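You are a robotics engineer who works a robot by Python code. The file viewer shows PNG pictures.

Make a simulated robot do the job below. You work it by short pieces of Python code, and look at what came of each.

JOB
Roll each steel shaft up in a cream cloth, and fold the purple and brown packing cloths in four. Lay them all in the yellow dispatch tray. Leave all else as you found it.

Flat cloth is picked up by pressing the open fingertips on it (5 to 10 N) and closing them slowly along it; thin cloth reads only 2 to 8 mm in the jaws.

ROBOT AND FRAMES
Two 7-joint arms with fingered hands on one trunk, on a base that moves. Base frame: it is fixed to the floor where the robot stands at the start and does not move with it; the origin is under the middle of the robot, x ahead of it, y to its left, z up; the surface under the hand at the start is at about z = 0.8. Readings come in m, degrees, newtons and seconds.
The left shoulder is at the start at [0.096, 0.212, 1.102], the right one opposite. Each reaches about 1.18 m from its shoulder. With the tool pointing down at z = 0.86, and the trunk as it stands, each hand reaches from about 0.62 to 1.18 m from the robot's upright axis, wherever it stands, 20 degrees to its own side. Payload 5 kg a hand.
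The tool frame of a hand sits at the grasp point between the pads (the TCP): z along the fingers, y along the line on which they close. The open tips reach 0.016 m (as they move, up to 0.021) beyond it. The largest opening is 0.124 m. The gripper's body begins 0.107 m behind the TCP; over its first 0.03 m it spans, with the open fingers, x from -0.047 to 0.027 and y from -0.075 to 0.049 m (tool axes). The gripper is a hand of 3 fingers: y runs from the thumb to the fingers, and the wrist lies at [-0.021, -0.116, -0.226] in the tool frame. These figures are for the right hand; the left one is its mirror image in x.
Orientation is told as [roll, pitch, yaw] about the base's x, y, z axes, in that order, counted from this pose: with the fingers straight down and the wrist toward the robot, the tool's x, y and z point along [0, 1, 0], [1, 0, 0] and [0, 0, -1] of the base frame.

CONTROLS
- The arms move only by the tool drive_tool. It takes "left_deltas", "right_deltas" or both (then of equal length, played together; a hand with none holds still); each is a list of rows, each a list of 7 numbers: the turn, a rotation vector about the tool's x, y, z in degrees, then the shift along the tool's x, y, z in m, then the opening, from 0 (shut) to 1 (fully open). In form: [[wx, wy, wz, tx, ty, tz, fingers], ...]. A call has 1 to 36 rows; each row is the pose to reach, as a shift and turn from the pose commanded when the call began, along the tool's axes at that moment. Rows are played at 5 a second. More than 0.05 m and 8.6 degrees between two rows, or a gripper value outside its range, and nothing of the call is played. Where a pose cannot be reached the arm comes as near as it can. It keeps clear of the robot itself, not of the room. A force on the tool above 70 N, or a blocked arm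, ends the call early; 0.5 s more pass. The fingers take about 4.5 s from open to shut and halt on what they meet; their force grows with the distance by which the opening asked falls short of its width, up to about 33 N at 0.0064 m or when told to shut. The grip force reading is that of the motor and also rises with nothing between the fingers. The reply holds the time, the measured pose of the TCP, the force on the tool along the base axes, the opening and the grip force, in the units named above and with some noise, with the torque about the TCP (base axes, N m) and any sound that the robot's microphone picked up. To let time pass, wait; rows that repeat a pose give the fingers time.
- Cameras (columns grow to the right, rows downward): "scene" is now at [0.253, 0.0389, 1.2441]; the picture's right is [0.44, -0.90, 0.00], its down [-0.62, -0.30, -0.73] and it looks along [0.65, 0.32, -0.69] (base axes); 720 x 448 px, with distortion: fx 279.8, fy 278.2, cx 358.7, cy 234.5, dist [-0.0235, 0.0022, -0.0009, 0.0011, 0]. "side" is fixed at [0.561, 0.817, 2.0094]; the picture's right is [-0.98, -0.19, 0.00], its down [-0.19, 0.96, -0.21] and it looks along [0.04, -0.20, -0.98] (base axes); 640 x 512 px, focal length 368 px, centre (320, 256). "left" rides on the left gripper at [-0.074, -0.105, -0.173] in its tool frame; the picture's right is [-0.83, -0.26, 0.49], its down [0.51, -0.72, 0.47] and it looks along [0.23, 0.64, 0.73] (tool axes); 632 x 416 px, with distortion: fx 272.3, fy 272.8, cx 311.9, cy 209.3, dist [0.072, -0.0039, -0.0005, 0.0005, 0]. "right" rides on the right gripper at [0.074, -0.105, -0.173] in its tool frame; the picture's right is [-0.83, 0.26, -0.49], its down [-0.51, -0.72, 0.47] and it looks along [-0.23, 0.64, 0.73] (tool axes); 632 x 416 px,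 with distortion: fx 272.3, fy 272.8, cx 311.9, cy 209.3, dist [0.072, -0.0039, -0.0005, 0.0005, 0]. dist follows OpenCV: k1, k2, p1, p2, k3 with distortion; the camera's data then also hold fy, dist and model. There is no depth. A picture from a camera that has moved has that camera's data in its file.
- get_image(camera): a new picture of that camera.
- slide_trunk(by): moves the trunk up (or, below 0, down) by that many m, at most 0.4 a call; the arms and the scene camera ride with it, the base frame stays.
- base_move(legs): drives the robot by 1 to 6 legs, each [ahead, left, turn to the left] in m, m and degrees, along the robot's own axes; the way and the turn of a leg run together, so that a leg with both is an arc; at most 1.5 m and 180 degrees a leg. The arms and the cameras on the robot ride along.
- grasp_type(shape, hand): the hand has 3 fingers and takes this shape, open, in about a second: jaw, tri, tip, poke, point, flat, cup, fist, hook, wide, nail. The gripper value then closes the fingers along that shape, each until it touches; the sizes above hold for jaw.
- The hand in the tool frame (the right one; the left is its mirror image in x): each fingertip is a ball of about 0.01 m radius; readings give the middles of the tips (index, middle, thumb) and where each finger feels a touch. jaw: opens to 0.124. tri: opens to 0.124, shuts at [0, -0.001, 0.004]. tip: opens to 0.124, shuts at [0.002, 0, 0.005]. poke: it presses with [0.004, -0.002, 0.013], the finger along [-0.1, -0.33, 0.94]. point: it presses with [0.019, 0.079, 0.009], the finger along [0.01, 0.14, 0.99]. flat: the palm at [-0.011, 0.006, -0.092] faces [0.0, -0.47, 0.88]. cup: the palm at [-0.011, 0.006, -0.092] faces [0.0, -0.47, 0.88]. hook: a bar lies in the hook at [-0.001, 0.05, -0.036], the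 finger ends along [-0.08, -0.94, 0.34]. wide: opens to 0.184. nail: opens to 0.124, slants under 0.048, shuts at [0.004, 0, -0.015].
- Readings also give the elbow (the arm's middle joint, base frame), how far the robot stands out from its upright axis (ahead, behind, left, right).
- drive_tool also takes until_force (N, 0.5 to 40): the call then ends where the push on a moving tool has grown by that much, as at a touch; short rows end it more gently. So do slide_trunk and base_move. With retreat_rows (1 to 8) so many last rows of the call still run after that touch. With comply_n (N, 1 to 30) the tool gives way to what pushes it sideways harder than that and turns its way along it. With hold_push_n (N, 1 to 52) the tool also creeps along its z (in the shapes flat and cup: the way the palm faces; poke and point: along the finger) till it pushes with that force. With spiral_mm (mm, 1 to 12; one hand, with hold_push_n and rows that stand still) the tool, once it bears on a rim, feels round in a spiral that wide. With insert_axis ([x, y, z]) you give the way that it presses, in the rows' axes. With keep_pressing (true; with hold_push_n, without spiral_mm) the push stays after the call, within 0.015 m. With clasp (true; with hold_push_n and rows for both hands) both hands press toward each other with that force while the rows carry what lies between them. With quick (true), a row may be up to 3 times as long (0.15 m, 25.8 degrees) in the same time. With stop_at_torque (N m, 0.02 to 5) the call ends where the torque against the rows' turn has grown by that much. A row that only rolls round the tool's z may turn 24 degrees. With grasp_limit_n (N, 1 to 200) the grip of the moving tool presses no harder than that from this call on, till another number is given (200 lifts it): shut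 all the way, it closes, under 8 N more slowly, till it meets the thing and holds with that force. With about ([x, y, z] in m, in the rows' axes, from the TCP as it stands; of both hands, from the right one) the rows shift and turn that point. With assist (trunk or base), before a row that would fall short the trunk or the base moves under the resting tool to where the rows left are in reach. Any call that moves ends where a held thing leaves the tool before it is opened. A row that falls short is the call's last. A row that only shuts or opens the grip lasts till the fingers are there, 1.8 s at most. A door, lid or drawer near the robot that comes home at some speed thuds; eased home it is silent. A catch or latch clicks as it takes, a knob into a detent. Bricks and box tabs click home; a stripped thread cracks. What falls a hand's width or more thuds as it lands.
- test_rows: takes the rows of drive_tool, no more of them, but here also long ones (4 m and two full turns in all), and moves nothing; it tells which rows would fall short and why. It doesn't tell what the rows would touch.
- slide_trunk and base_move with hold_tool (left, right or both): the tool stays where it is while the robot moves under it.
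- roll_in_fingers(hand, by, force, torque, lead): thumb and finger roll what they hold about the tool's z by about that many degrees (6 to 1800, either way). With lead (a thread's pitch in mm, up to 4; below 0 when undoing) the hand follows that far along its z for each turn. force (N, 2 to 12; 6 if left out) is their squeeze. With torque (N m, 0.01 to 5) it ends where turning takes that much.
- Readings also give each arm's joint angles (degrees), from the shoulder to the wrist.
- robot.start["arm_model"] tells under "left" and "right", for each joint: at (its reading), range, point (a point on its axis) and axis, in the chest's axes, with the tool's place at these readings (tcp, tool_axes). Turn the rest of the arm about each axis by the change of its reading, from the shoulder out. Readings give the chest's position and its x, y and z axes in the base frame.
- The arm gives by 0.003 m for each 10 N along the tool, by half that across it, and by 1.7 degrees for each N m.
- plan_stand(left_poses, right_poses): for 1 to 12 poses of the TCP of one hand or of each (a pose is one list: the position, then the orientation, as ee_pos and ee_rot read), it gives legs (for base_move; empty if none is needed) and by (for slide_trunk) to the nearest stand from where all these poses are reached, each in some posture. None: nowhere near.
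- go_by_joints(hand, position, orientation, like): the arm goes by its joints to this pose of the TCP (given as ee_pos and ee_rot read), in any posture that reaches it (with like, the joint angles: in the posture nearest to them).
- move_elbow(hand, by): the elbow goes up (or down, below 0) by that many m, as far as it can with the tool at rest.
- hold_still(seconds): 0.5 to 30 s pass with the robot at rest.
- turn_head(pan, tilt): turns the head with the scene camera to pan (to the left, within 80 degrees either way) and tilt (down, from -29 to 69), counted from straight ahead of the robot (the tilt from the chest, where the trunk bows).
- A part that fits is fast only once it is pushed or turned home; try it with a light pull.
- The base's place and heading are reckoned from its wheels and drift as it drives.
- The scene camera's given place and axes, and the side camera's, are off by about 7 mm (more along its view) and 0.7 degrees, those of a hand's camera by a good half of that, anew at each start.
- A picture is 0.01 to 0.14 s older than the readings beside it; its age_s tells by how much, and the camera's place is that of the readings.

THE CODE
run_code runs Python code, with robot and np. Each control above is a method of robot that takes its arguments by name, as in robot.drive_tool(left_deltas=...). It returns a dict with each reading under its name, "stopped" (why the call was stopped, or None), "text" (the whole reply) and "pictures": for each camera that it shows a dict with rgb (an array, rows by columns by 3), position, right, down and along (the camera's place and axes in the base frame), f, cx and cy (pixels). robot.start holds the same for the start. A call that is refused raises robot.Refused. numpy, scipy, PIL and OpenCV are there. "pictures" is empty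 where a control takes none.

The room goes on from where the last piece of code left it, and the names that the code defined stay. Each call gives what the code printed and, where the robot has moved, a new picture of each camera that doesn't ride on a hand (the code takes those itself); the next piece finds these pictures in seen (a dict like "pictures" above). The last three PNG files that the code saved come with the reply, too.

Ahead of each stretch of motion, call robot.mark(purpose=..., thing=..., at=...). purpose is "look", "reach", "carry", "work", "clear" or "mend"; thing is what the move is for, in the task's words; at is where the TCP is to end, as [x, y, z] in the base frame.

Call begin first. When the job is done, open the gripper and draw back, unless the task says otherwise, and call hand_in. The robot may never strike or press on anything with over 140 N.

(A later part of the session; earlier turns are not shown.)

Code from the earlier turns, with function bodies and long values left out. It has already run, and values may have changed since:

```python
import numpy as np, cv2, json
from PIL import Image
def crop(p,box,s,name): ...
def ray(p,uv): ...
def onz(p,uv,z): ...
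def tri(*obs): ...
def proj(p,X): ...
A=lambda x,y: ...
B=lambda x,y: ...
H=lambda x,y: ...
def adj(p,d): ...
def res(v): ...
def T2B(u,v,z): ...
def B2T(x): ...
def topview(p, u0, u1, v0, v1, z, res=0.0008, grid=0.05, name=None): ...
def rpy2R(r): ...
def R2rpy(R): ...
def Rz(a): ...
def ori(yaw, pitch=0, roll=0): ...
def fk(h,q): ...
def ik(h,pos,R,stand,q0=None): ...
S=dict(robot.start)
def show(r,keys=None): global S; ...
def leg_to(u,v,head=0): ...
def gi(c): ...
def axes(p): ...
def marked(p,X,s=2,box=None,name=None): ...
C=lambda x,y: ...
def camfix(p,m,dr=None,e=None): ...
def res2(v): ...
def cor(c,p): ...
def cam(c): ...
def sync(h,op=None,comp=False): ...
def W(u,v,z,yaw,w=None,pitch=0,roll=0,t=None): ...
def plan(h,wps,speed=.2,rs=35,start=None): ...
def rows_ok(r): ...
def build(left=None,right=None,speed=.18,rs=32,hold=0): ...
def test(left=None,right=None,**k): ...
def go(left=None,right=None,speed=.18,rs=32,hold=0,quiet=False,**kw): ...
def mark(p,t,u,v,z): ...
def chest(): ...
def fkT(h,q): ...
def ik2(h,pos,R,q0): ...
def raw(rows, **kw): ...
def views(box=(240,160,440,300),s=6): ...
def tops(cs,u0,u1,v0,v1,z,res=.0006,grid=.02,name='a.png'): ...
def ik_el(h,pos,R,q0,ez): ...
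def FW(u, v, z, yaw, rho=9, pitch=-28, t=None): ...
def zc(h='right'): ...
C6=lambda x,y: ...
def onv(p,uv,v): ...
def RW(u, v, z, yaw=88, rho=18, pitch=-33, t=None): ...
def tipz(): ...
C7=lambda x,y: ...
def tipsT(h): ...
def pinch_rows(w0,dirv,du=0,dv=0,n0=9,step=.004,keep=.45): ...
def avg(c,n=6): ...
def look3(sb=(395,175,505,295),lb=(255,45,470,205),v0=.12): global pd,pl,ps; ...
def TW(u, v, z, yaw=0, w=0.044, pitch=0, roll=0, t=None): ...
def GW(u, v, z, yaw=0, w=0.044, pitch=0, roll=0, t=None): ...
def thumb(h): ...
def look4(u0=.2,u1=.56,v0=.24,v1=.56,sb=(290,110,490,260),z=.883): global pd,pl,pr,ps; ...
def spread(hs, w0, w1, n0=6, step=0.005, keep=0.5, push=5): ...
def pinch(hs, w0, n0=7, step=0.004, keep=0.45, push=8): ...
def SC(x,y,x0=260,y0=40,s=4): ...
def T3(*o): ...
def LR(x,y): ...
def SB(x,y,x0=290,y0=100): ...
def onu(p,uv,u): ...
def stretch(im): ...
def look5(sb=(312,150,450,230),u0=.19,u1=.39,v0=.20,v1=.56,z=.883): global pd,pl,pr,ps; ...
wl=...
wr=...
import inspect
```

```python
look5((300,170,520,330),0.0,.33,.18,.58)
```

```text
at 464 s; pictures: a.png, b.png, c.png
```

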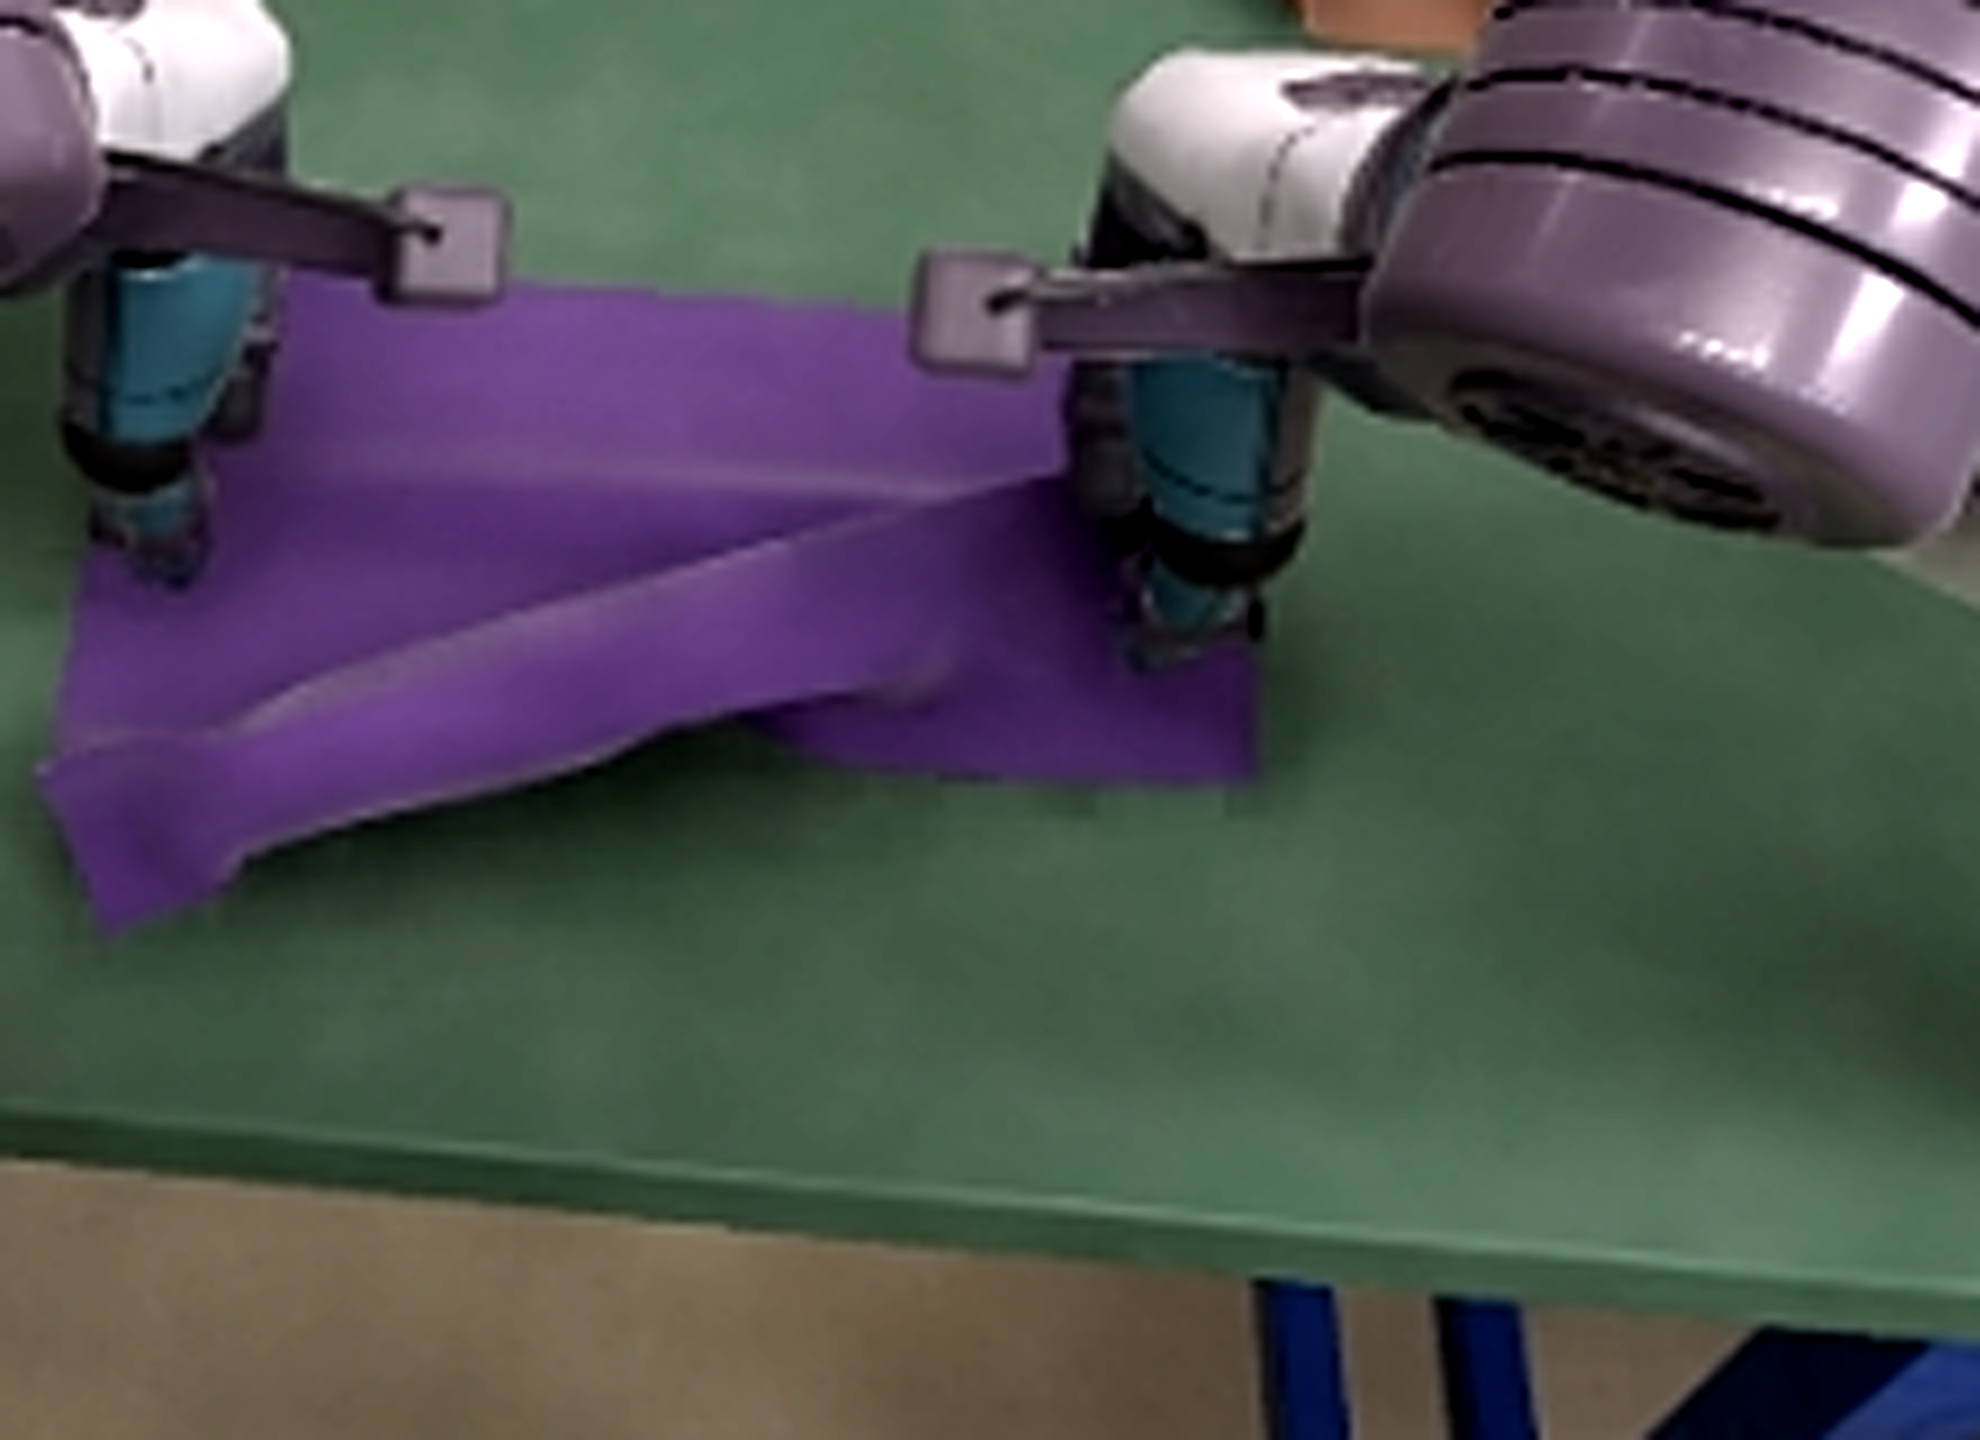

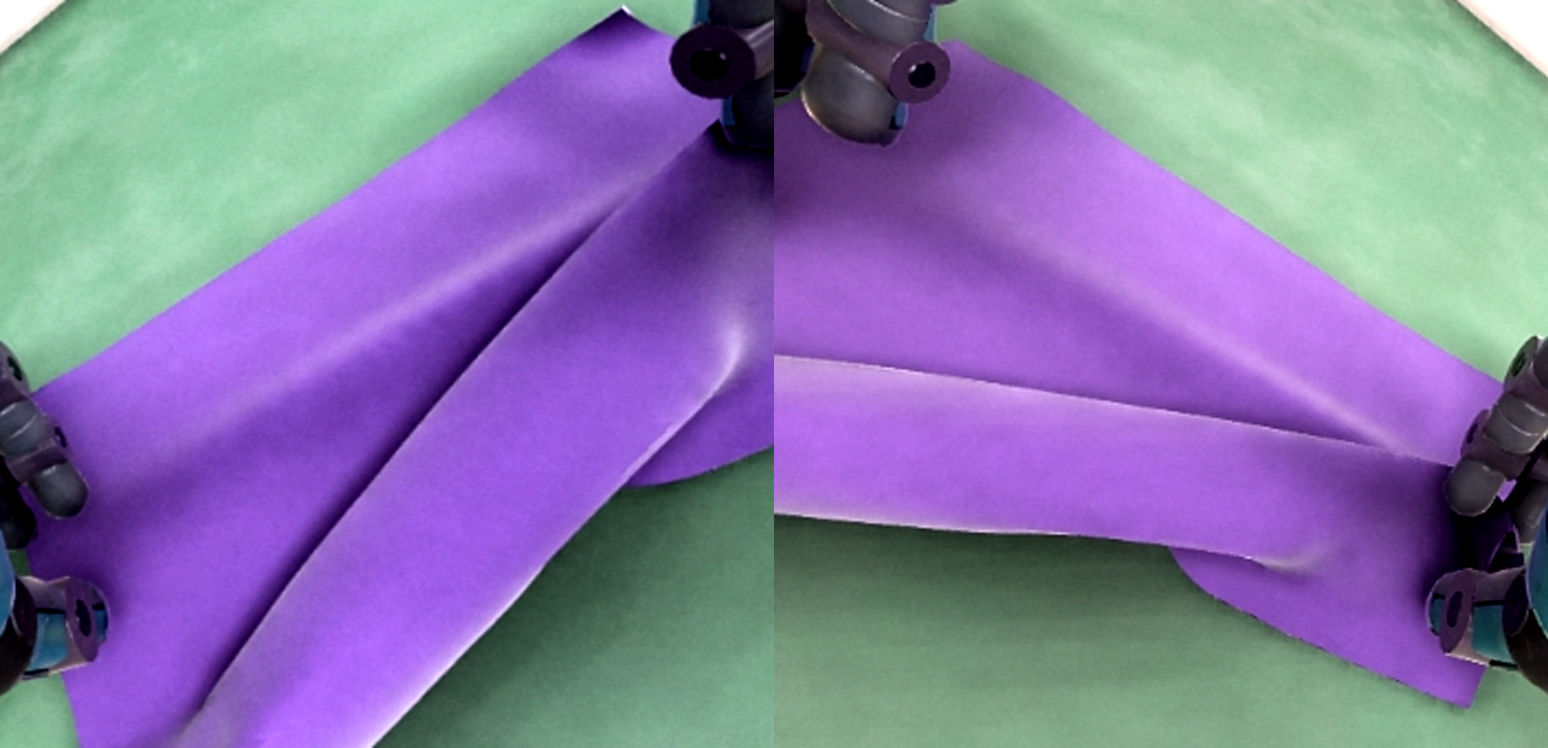

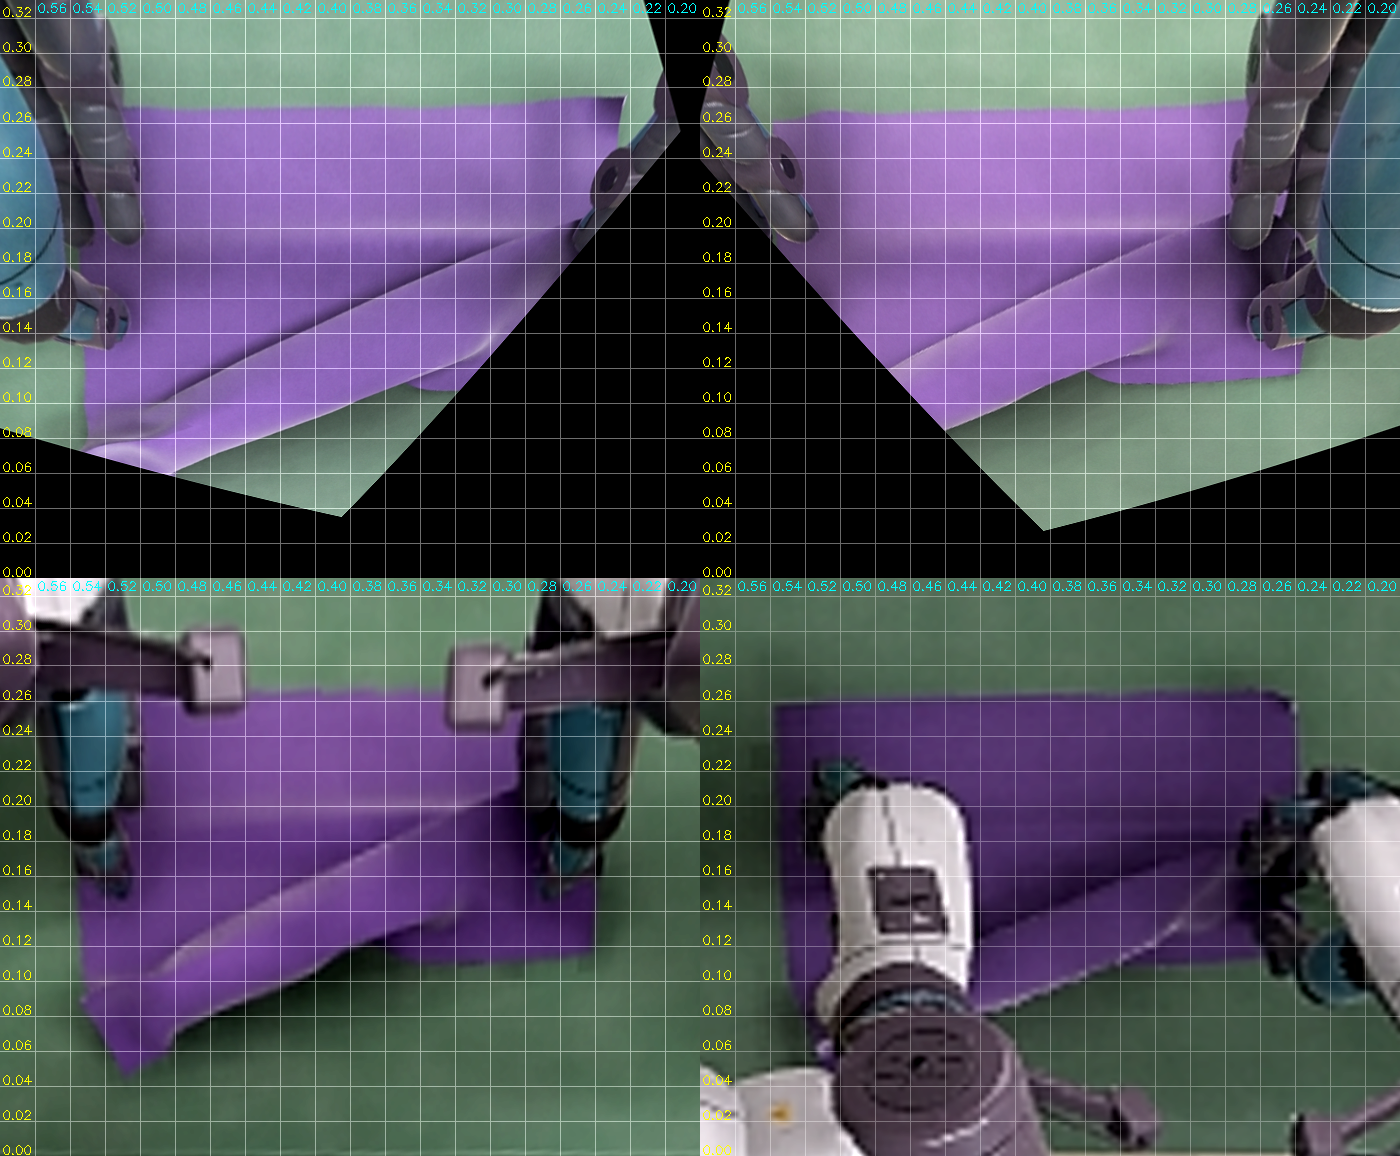

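```python
p=avg('right',8)
x=marked(p,None,8,(270,150,400,350)).astype(float)/255
Image.fromarray((np.clip(x**.55*1.1,0,1)*255).astype(np.uint8)).save('a.png')
p=avg('left',8)
x=marked(p,None,10,(540,0,632,160)).astype(float)/255
Image.fromarray((np.clip(x**.55*1.1,0,1)*255).astype(np.uint8)).save('b.png')
print({k:v for k,v in S.items() if 'right' in k})
```

```text
{'right_ee_pos': [0.6761, 0.3016, 0.9268], 'right_ee_rot': [0.2, 0.0, 11.9], 'right_ft_force': [0.1, 1.0, 0.0], 'right_ft_torque': [-0.18, 0.06, -0.06], 'right_grip_width': 0.0229, 'right_grip_force': 0.0, 'right_shape': 'jaw', 'right_fingertips': [[0.0079, 0.0202, 0.0049], [-0.0148, 0.0194, 0.0055], [0.0002, -0.0208, 0.0034]], 'right_joint angles': [79.3, 48.0, -62.5, 132.4, 35.2, -92.5, 69.2], 'right_elbow': [0.5069, -0.1711, 1.0532], 'right_mean force': [-1.08, 0.34, 9.25], "right joints allow a turn about the tool's z of": [90.0, -250.0], 'right_touch': [[0.011, 0.0127, 0.0161], None, None], 'stopped in row 10 (right hand)': "the force on the tool changed by as much as was asked; the commanded pose now lies on the row's line, as far along as the tool got", 'stopped in row 4 (right hand)': "the force on the tool changed by as much as was asked; the commanded pose now lies on the row's line, as far along as the tool got", 'right_still pressing with': 10, 'stopped in row 5 (right hand)': 'the held thing left the tool; the commanded pose is now the measured one'}
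at 464 s; pictures: a.png, b.png
```

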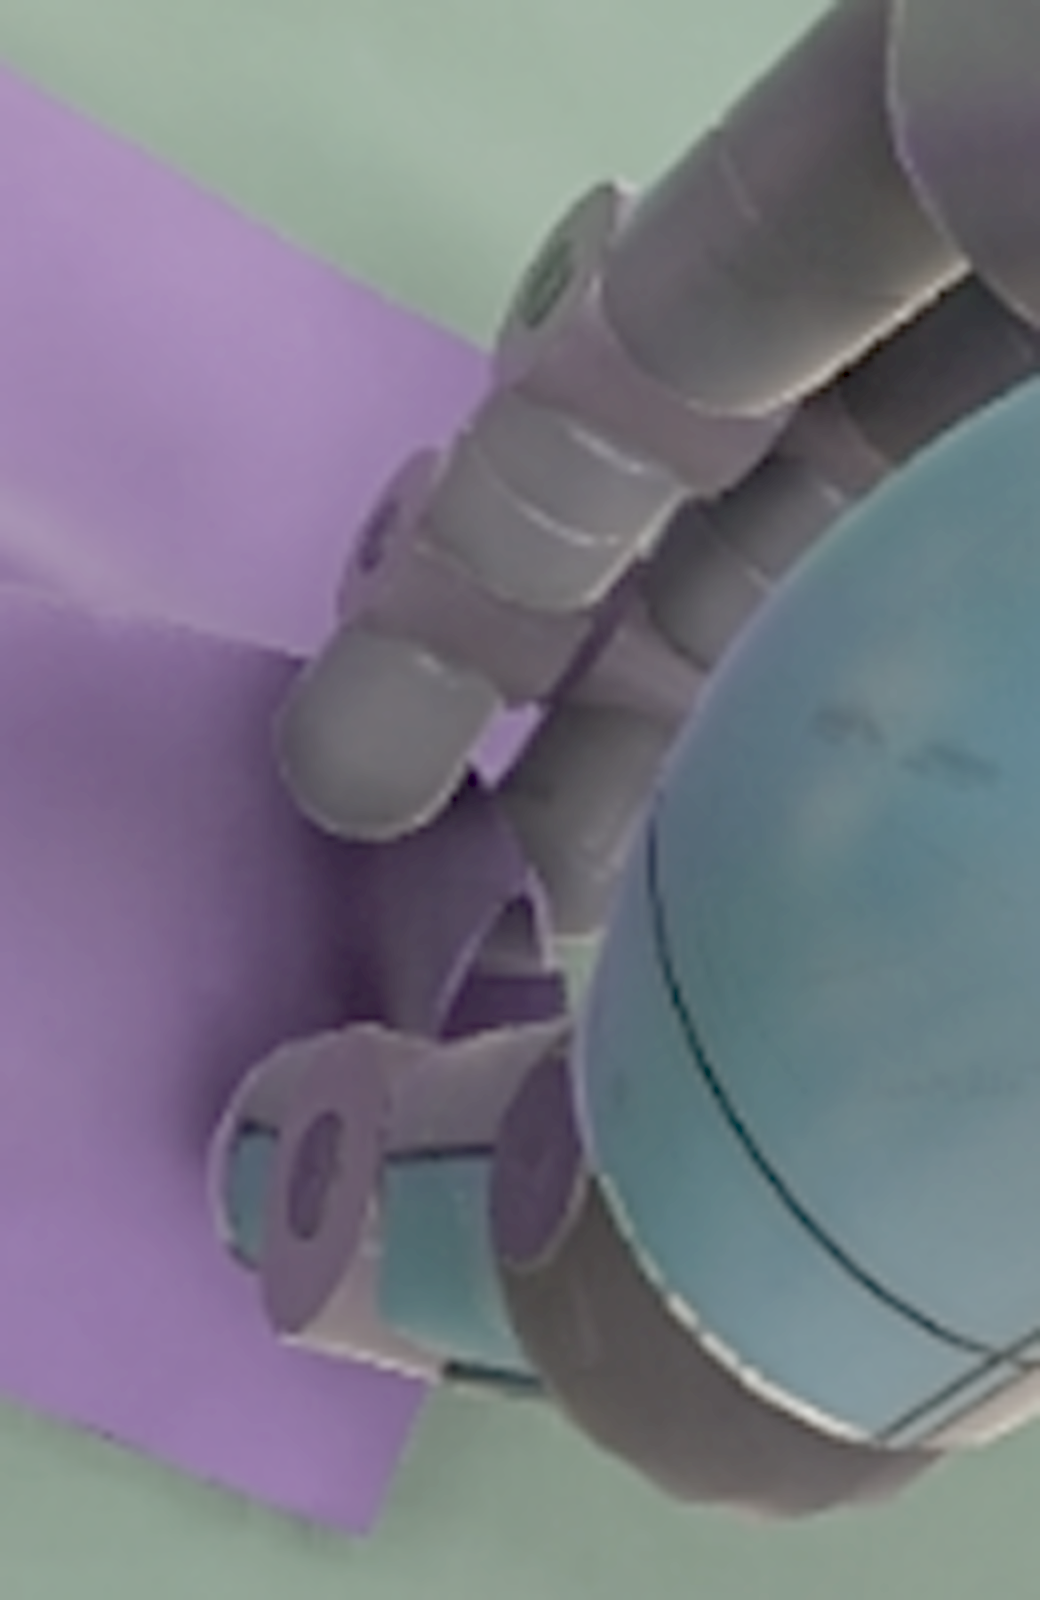

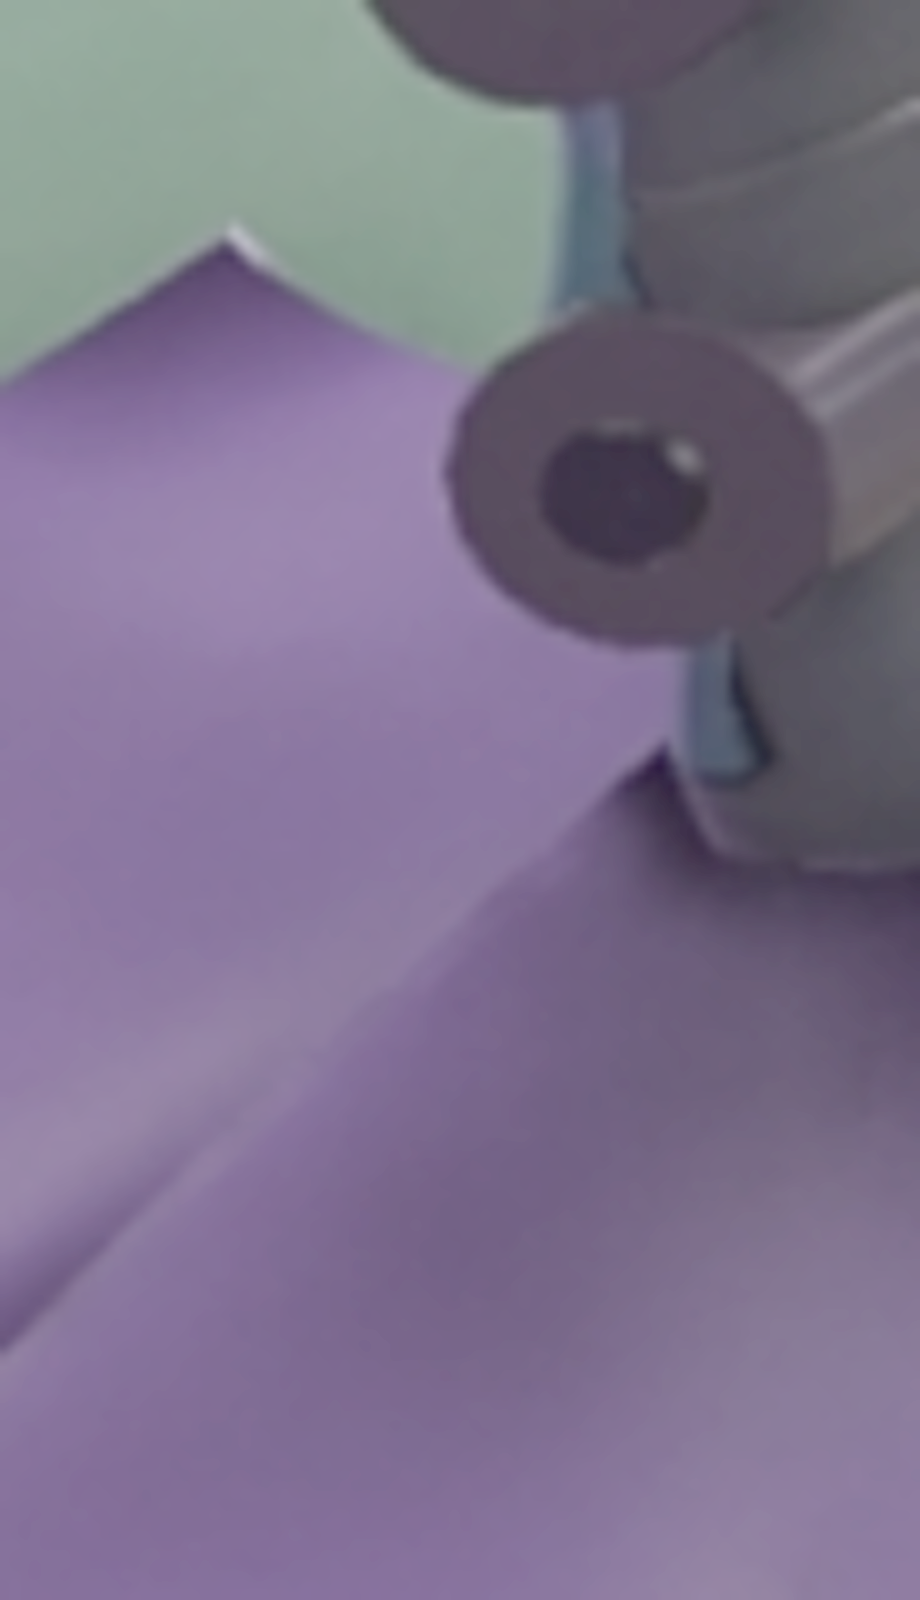

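```python
print({k:v for k,v in S.items() if 'right' not in k and 'left' not in k and k!='text'})
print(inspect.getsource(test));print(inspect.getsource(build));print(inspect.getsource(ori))
print(robot.start['arm_model']['right'])
for yaw,pitch in((0,25),(20,25),(40,20),(60,20)):
    print(yaw,pitch)
    test(right=[W(.15,.26,.96,yaw/2,.04,pitch/2),GW(.125,.255,.893,yaw,.03,pitch),GW(.025,.255,.893,yaw,.03,pitch)])
```

```text
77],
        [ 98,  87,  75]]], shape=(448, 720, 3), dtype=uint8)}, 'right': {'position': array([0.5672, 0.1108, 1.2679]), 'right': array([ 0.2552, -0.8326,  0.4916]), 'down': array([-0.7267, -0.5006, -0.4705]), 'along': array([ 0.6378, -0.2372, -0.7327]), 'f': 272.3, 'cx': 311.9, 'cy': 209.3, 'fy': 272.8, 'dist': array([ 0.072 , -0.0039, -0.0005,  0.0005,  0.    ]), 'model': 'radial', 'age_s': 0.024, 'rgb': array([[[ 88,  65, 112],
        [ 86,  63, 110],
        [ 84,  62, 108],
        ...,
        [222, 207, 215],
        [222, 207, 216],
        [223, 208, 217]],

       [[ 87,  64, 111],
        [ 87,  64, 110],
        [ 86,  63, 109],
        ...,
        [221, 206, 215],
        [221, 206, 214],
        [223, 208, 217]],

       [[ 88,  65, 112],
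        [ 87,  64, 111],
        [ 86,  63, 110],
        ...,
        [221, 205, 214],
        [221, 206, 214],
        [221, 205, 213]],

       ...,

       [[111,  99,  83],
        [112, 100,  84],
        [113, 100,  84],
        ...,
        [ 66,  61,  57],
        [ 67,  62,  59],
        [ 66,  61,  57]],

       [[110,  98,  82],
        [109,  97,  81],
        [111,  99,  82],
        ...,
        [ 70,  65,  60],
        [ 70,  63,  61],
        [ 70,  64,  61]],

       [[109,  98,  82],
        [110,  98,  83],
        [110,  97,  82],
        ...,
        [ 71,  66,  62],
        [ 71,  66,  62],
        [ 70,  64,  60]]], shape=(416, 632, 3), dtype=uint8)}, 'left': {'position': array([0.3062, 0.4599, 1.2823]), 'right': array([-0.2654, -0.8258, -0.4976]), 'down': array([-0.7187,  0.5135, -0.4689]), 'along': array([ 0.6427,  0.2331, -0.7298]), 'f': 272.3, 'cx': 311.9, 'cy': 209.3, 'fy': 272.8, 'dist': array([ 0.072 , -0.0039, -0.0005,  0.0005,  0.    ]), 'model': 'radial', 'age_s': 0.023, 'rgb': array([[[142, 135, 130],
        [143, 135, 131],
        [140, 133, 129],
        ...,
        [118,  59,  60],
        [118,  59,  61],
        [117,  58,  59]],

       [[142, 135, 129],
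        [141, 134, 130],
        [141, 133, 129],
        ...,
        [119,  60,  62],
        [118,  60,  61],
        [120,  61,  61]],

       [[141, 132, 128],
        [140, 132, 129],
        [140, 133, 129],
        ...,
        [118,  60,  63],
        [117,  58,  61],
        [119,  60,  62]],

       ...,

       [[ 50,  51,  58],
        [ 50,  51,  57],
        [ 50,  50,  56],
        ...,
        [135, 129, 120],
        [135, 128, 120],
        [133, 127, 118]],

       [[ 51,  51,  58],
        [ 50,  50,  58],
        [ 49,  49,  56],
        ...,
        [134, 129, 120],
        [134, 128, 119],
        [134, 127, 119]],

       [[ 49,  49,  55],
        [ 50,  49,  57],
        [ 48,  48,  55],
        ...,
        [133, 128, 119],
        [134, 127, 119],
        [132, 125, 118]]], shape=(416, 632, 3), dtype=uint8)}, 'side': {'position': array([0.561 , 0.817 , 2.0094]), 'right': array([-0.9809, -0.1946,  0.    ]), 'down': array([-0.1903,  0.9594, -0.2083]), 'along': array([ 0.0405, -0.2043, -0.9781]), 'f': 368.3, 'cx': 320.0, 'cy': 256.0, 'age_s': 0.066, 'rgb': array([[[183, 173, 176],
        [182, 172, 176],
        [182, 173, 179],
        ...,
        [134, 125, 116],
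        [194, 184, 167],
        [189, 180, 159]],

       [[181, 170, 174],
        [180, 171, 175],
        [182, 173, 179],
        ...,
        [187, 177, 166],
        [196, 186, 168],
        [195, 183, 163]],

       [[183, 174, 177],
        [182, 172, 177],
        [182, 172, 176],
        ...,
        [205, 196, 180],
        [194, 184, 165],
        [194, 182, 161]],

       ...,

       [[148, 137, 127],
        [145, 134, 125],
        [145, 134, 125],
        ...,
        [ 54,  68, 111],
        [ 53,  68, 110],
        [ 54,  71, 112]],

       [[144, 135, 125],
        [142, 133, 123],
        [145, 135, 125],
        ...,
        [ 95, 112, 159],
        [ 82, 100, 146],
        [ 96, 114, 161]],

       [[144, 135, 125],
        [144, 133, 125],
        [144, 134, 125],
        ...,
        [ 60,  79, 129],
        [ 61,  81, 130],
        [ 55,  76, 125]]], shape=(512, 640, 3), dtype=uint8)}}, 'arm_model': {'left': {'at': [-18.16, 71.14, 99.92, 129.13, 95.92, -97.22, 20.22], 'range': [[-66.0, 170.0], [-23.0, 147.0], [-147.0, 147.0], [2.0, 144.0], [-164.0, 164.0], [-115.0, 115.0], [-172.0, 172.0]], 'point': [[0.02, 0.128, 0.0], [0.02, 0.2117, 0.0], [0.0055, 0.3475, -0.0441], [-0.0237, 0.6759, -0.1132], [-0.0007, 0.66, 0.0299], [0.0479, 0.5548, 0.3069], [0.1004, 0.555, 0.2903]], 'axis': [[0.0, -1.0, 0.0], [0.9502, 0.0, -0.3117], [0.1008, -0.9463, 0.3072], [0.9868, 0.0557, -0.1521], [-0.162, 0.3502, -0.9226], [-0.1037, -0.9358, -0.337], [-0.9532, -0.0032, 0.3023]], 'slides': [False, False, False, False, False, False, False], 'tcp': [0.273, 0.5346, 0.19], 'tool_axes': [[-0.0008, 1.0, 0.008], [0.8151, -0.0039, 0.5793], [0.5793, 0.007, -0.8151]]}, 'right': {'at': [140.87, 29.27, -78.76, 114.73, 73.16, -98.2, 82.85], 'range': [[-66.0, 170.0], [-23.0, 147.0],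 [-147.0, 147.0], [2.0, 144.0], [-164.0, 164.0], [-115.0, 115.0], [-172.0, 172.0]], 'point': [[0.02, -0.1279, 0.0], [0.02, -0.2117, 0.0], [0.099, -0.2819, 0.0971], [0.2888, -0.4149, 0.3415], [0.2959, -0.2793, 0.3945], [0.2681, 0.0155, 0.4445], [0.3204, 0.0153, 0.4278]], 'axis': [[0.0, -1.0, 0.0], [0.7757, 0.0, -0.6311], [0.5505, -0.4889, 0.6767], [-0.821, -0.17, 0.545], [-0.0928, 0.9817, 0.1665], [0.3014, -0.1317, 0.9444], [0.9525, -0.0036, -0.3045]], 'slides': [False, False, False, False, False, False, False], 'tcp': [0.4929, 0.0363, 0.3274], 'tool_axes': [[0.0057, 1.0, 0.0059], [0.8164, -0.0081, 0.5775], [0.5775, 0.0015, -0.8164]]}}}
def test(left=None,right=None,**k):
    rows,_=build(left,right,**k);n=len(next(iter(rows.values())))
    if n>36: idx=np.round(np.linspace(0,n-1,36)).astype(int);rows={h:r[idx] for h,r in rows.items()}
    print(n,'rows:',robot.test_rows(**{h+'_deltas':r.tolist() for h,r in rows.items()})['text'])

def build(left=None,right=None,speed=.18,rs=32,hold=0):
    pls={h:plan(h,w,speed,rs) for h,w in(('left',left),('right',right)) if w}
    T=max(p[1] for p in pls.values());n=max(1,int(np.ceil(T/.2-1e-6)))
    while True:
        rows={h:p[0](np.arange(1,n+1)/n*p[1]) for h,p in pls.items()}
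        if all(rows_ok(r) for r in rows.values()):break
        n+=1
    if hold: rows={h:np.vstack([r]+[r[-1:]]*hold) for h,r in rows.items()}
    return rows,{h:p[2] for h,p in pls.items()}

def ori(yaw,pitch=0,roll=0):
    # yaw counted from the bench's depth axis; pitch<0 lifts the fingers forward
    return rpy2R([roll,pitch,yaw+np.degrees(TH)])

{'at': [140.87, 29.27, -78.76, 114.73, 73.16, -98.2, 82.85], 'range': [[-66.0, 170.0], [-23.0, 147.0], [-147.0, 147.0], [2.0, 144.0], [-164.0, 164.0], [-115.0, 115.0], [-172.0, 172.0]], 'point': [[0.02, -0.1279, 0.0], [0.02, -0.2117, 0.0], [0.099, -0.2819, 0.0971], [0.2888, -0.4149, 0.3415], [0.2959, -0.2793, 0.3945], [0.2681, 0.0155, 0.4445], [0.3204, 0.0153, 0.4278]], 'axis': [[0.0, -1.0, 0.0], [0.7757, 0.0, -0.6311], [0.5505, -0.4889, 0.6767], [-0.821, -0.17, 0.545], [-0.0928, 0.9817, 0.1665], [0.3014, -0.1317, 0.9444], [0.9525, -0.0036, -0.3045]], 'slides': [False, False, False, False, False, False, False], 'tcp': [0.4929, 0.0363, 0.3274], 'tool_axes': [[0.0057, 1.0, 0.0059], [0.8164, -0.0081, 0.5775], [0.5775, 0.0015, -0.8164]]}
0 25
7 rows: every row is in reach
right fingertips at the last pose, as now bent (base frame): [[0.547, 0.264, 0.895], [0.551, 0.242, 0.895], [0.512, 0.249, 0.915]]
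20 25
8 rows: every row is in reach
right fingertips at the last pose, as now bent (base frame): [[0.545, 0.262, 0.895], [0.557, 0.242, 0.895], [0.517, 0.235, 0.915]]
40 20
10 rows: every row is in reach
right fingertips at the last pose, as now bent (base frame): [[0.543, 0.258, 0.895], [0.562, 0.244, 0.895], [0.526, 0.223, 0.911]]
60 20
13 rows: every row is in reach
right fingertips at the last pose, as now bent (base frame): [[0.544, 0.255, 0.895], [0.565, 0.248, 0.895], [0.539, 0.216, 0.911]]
at 464 s; pictures: scene, side
```

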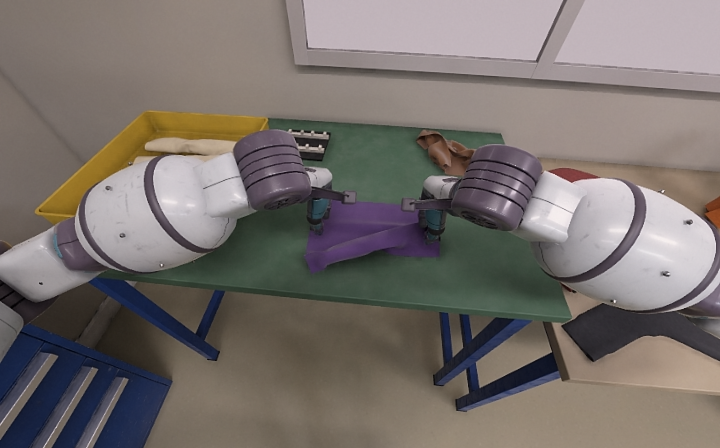

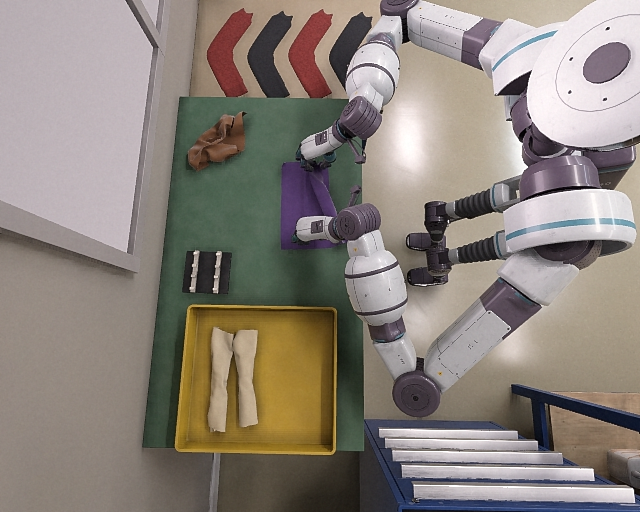

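```python
mark('mend','purple packing cloth',.166,.268,.897)
go(right=[W(.166,.268,.922,0,.062,-1.5,t=1.6)],hold=1,quiet=True)
print(tipsT('right'))
test(right=[W(.166,.268,.895,0,.062,-1.5),W(.135,.268,.895,0,.124,-1.5),TW(.03,.268,.891,0,.124,-10)])
look5((300,170,520,330),0.0,.33,.18,.58)
p=avg('right',4)
x=marked(p,None,5,(200,100,420,400)).astype(float)/255
Image.fromarray((np.clip(x**.6*1.1,0,1)*255).astype(np.uint8)).save('b.png')
```

```text
[[0.206  0.279  0.9183]
 [0.2058 0.2551 0.9174]
 [0.1241 0.2679 0.9176]]
4 rows: every row is in reach
right fingertips at the last pose, as now bent (base frame): [[0.661, 0.302, 0.909], [0.666, 0.278, 0.909], [0.584, 0.277, 0.897]]
at 466 s; pictures: scene, side, a.png, c.png, b.png
```

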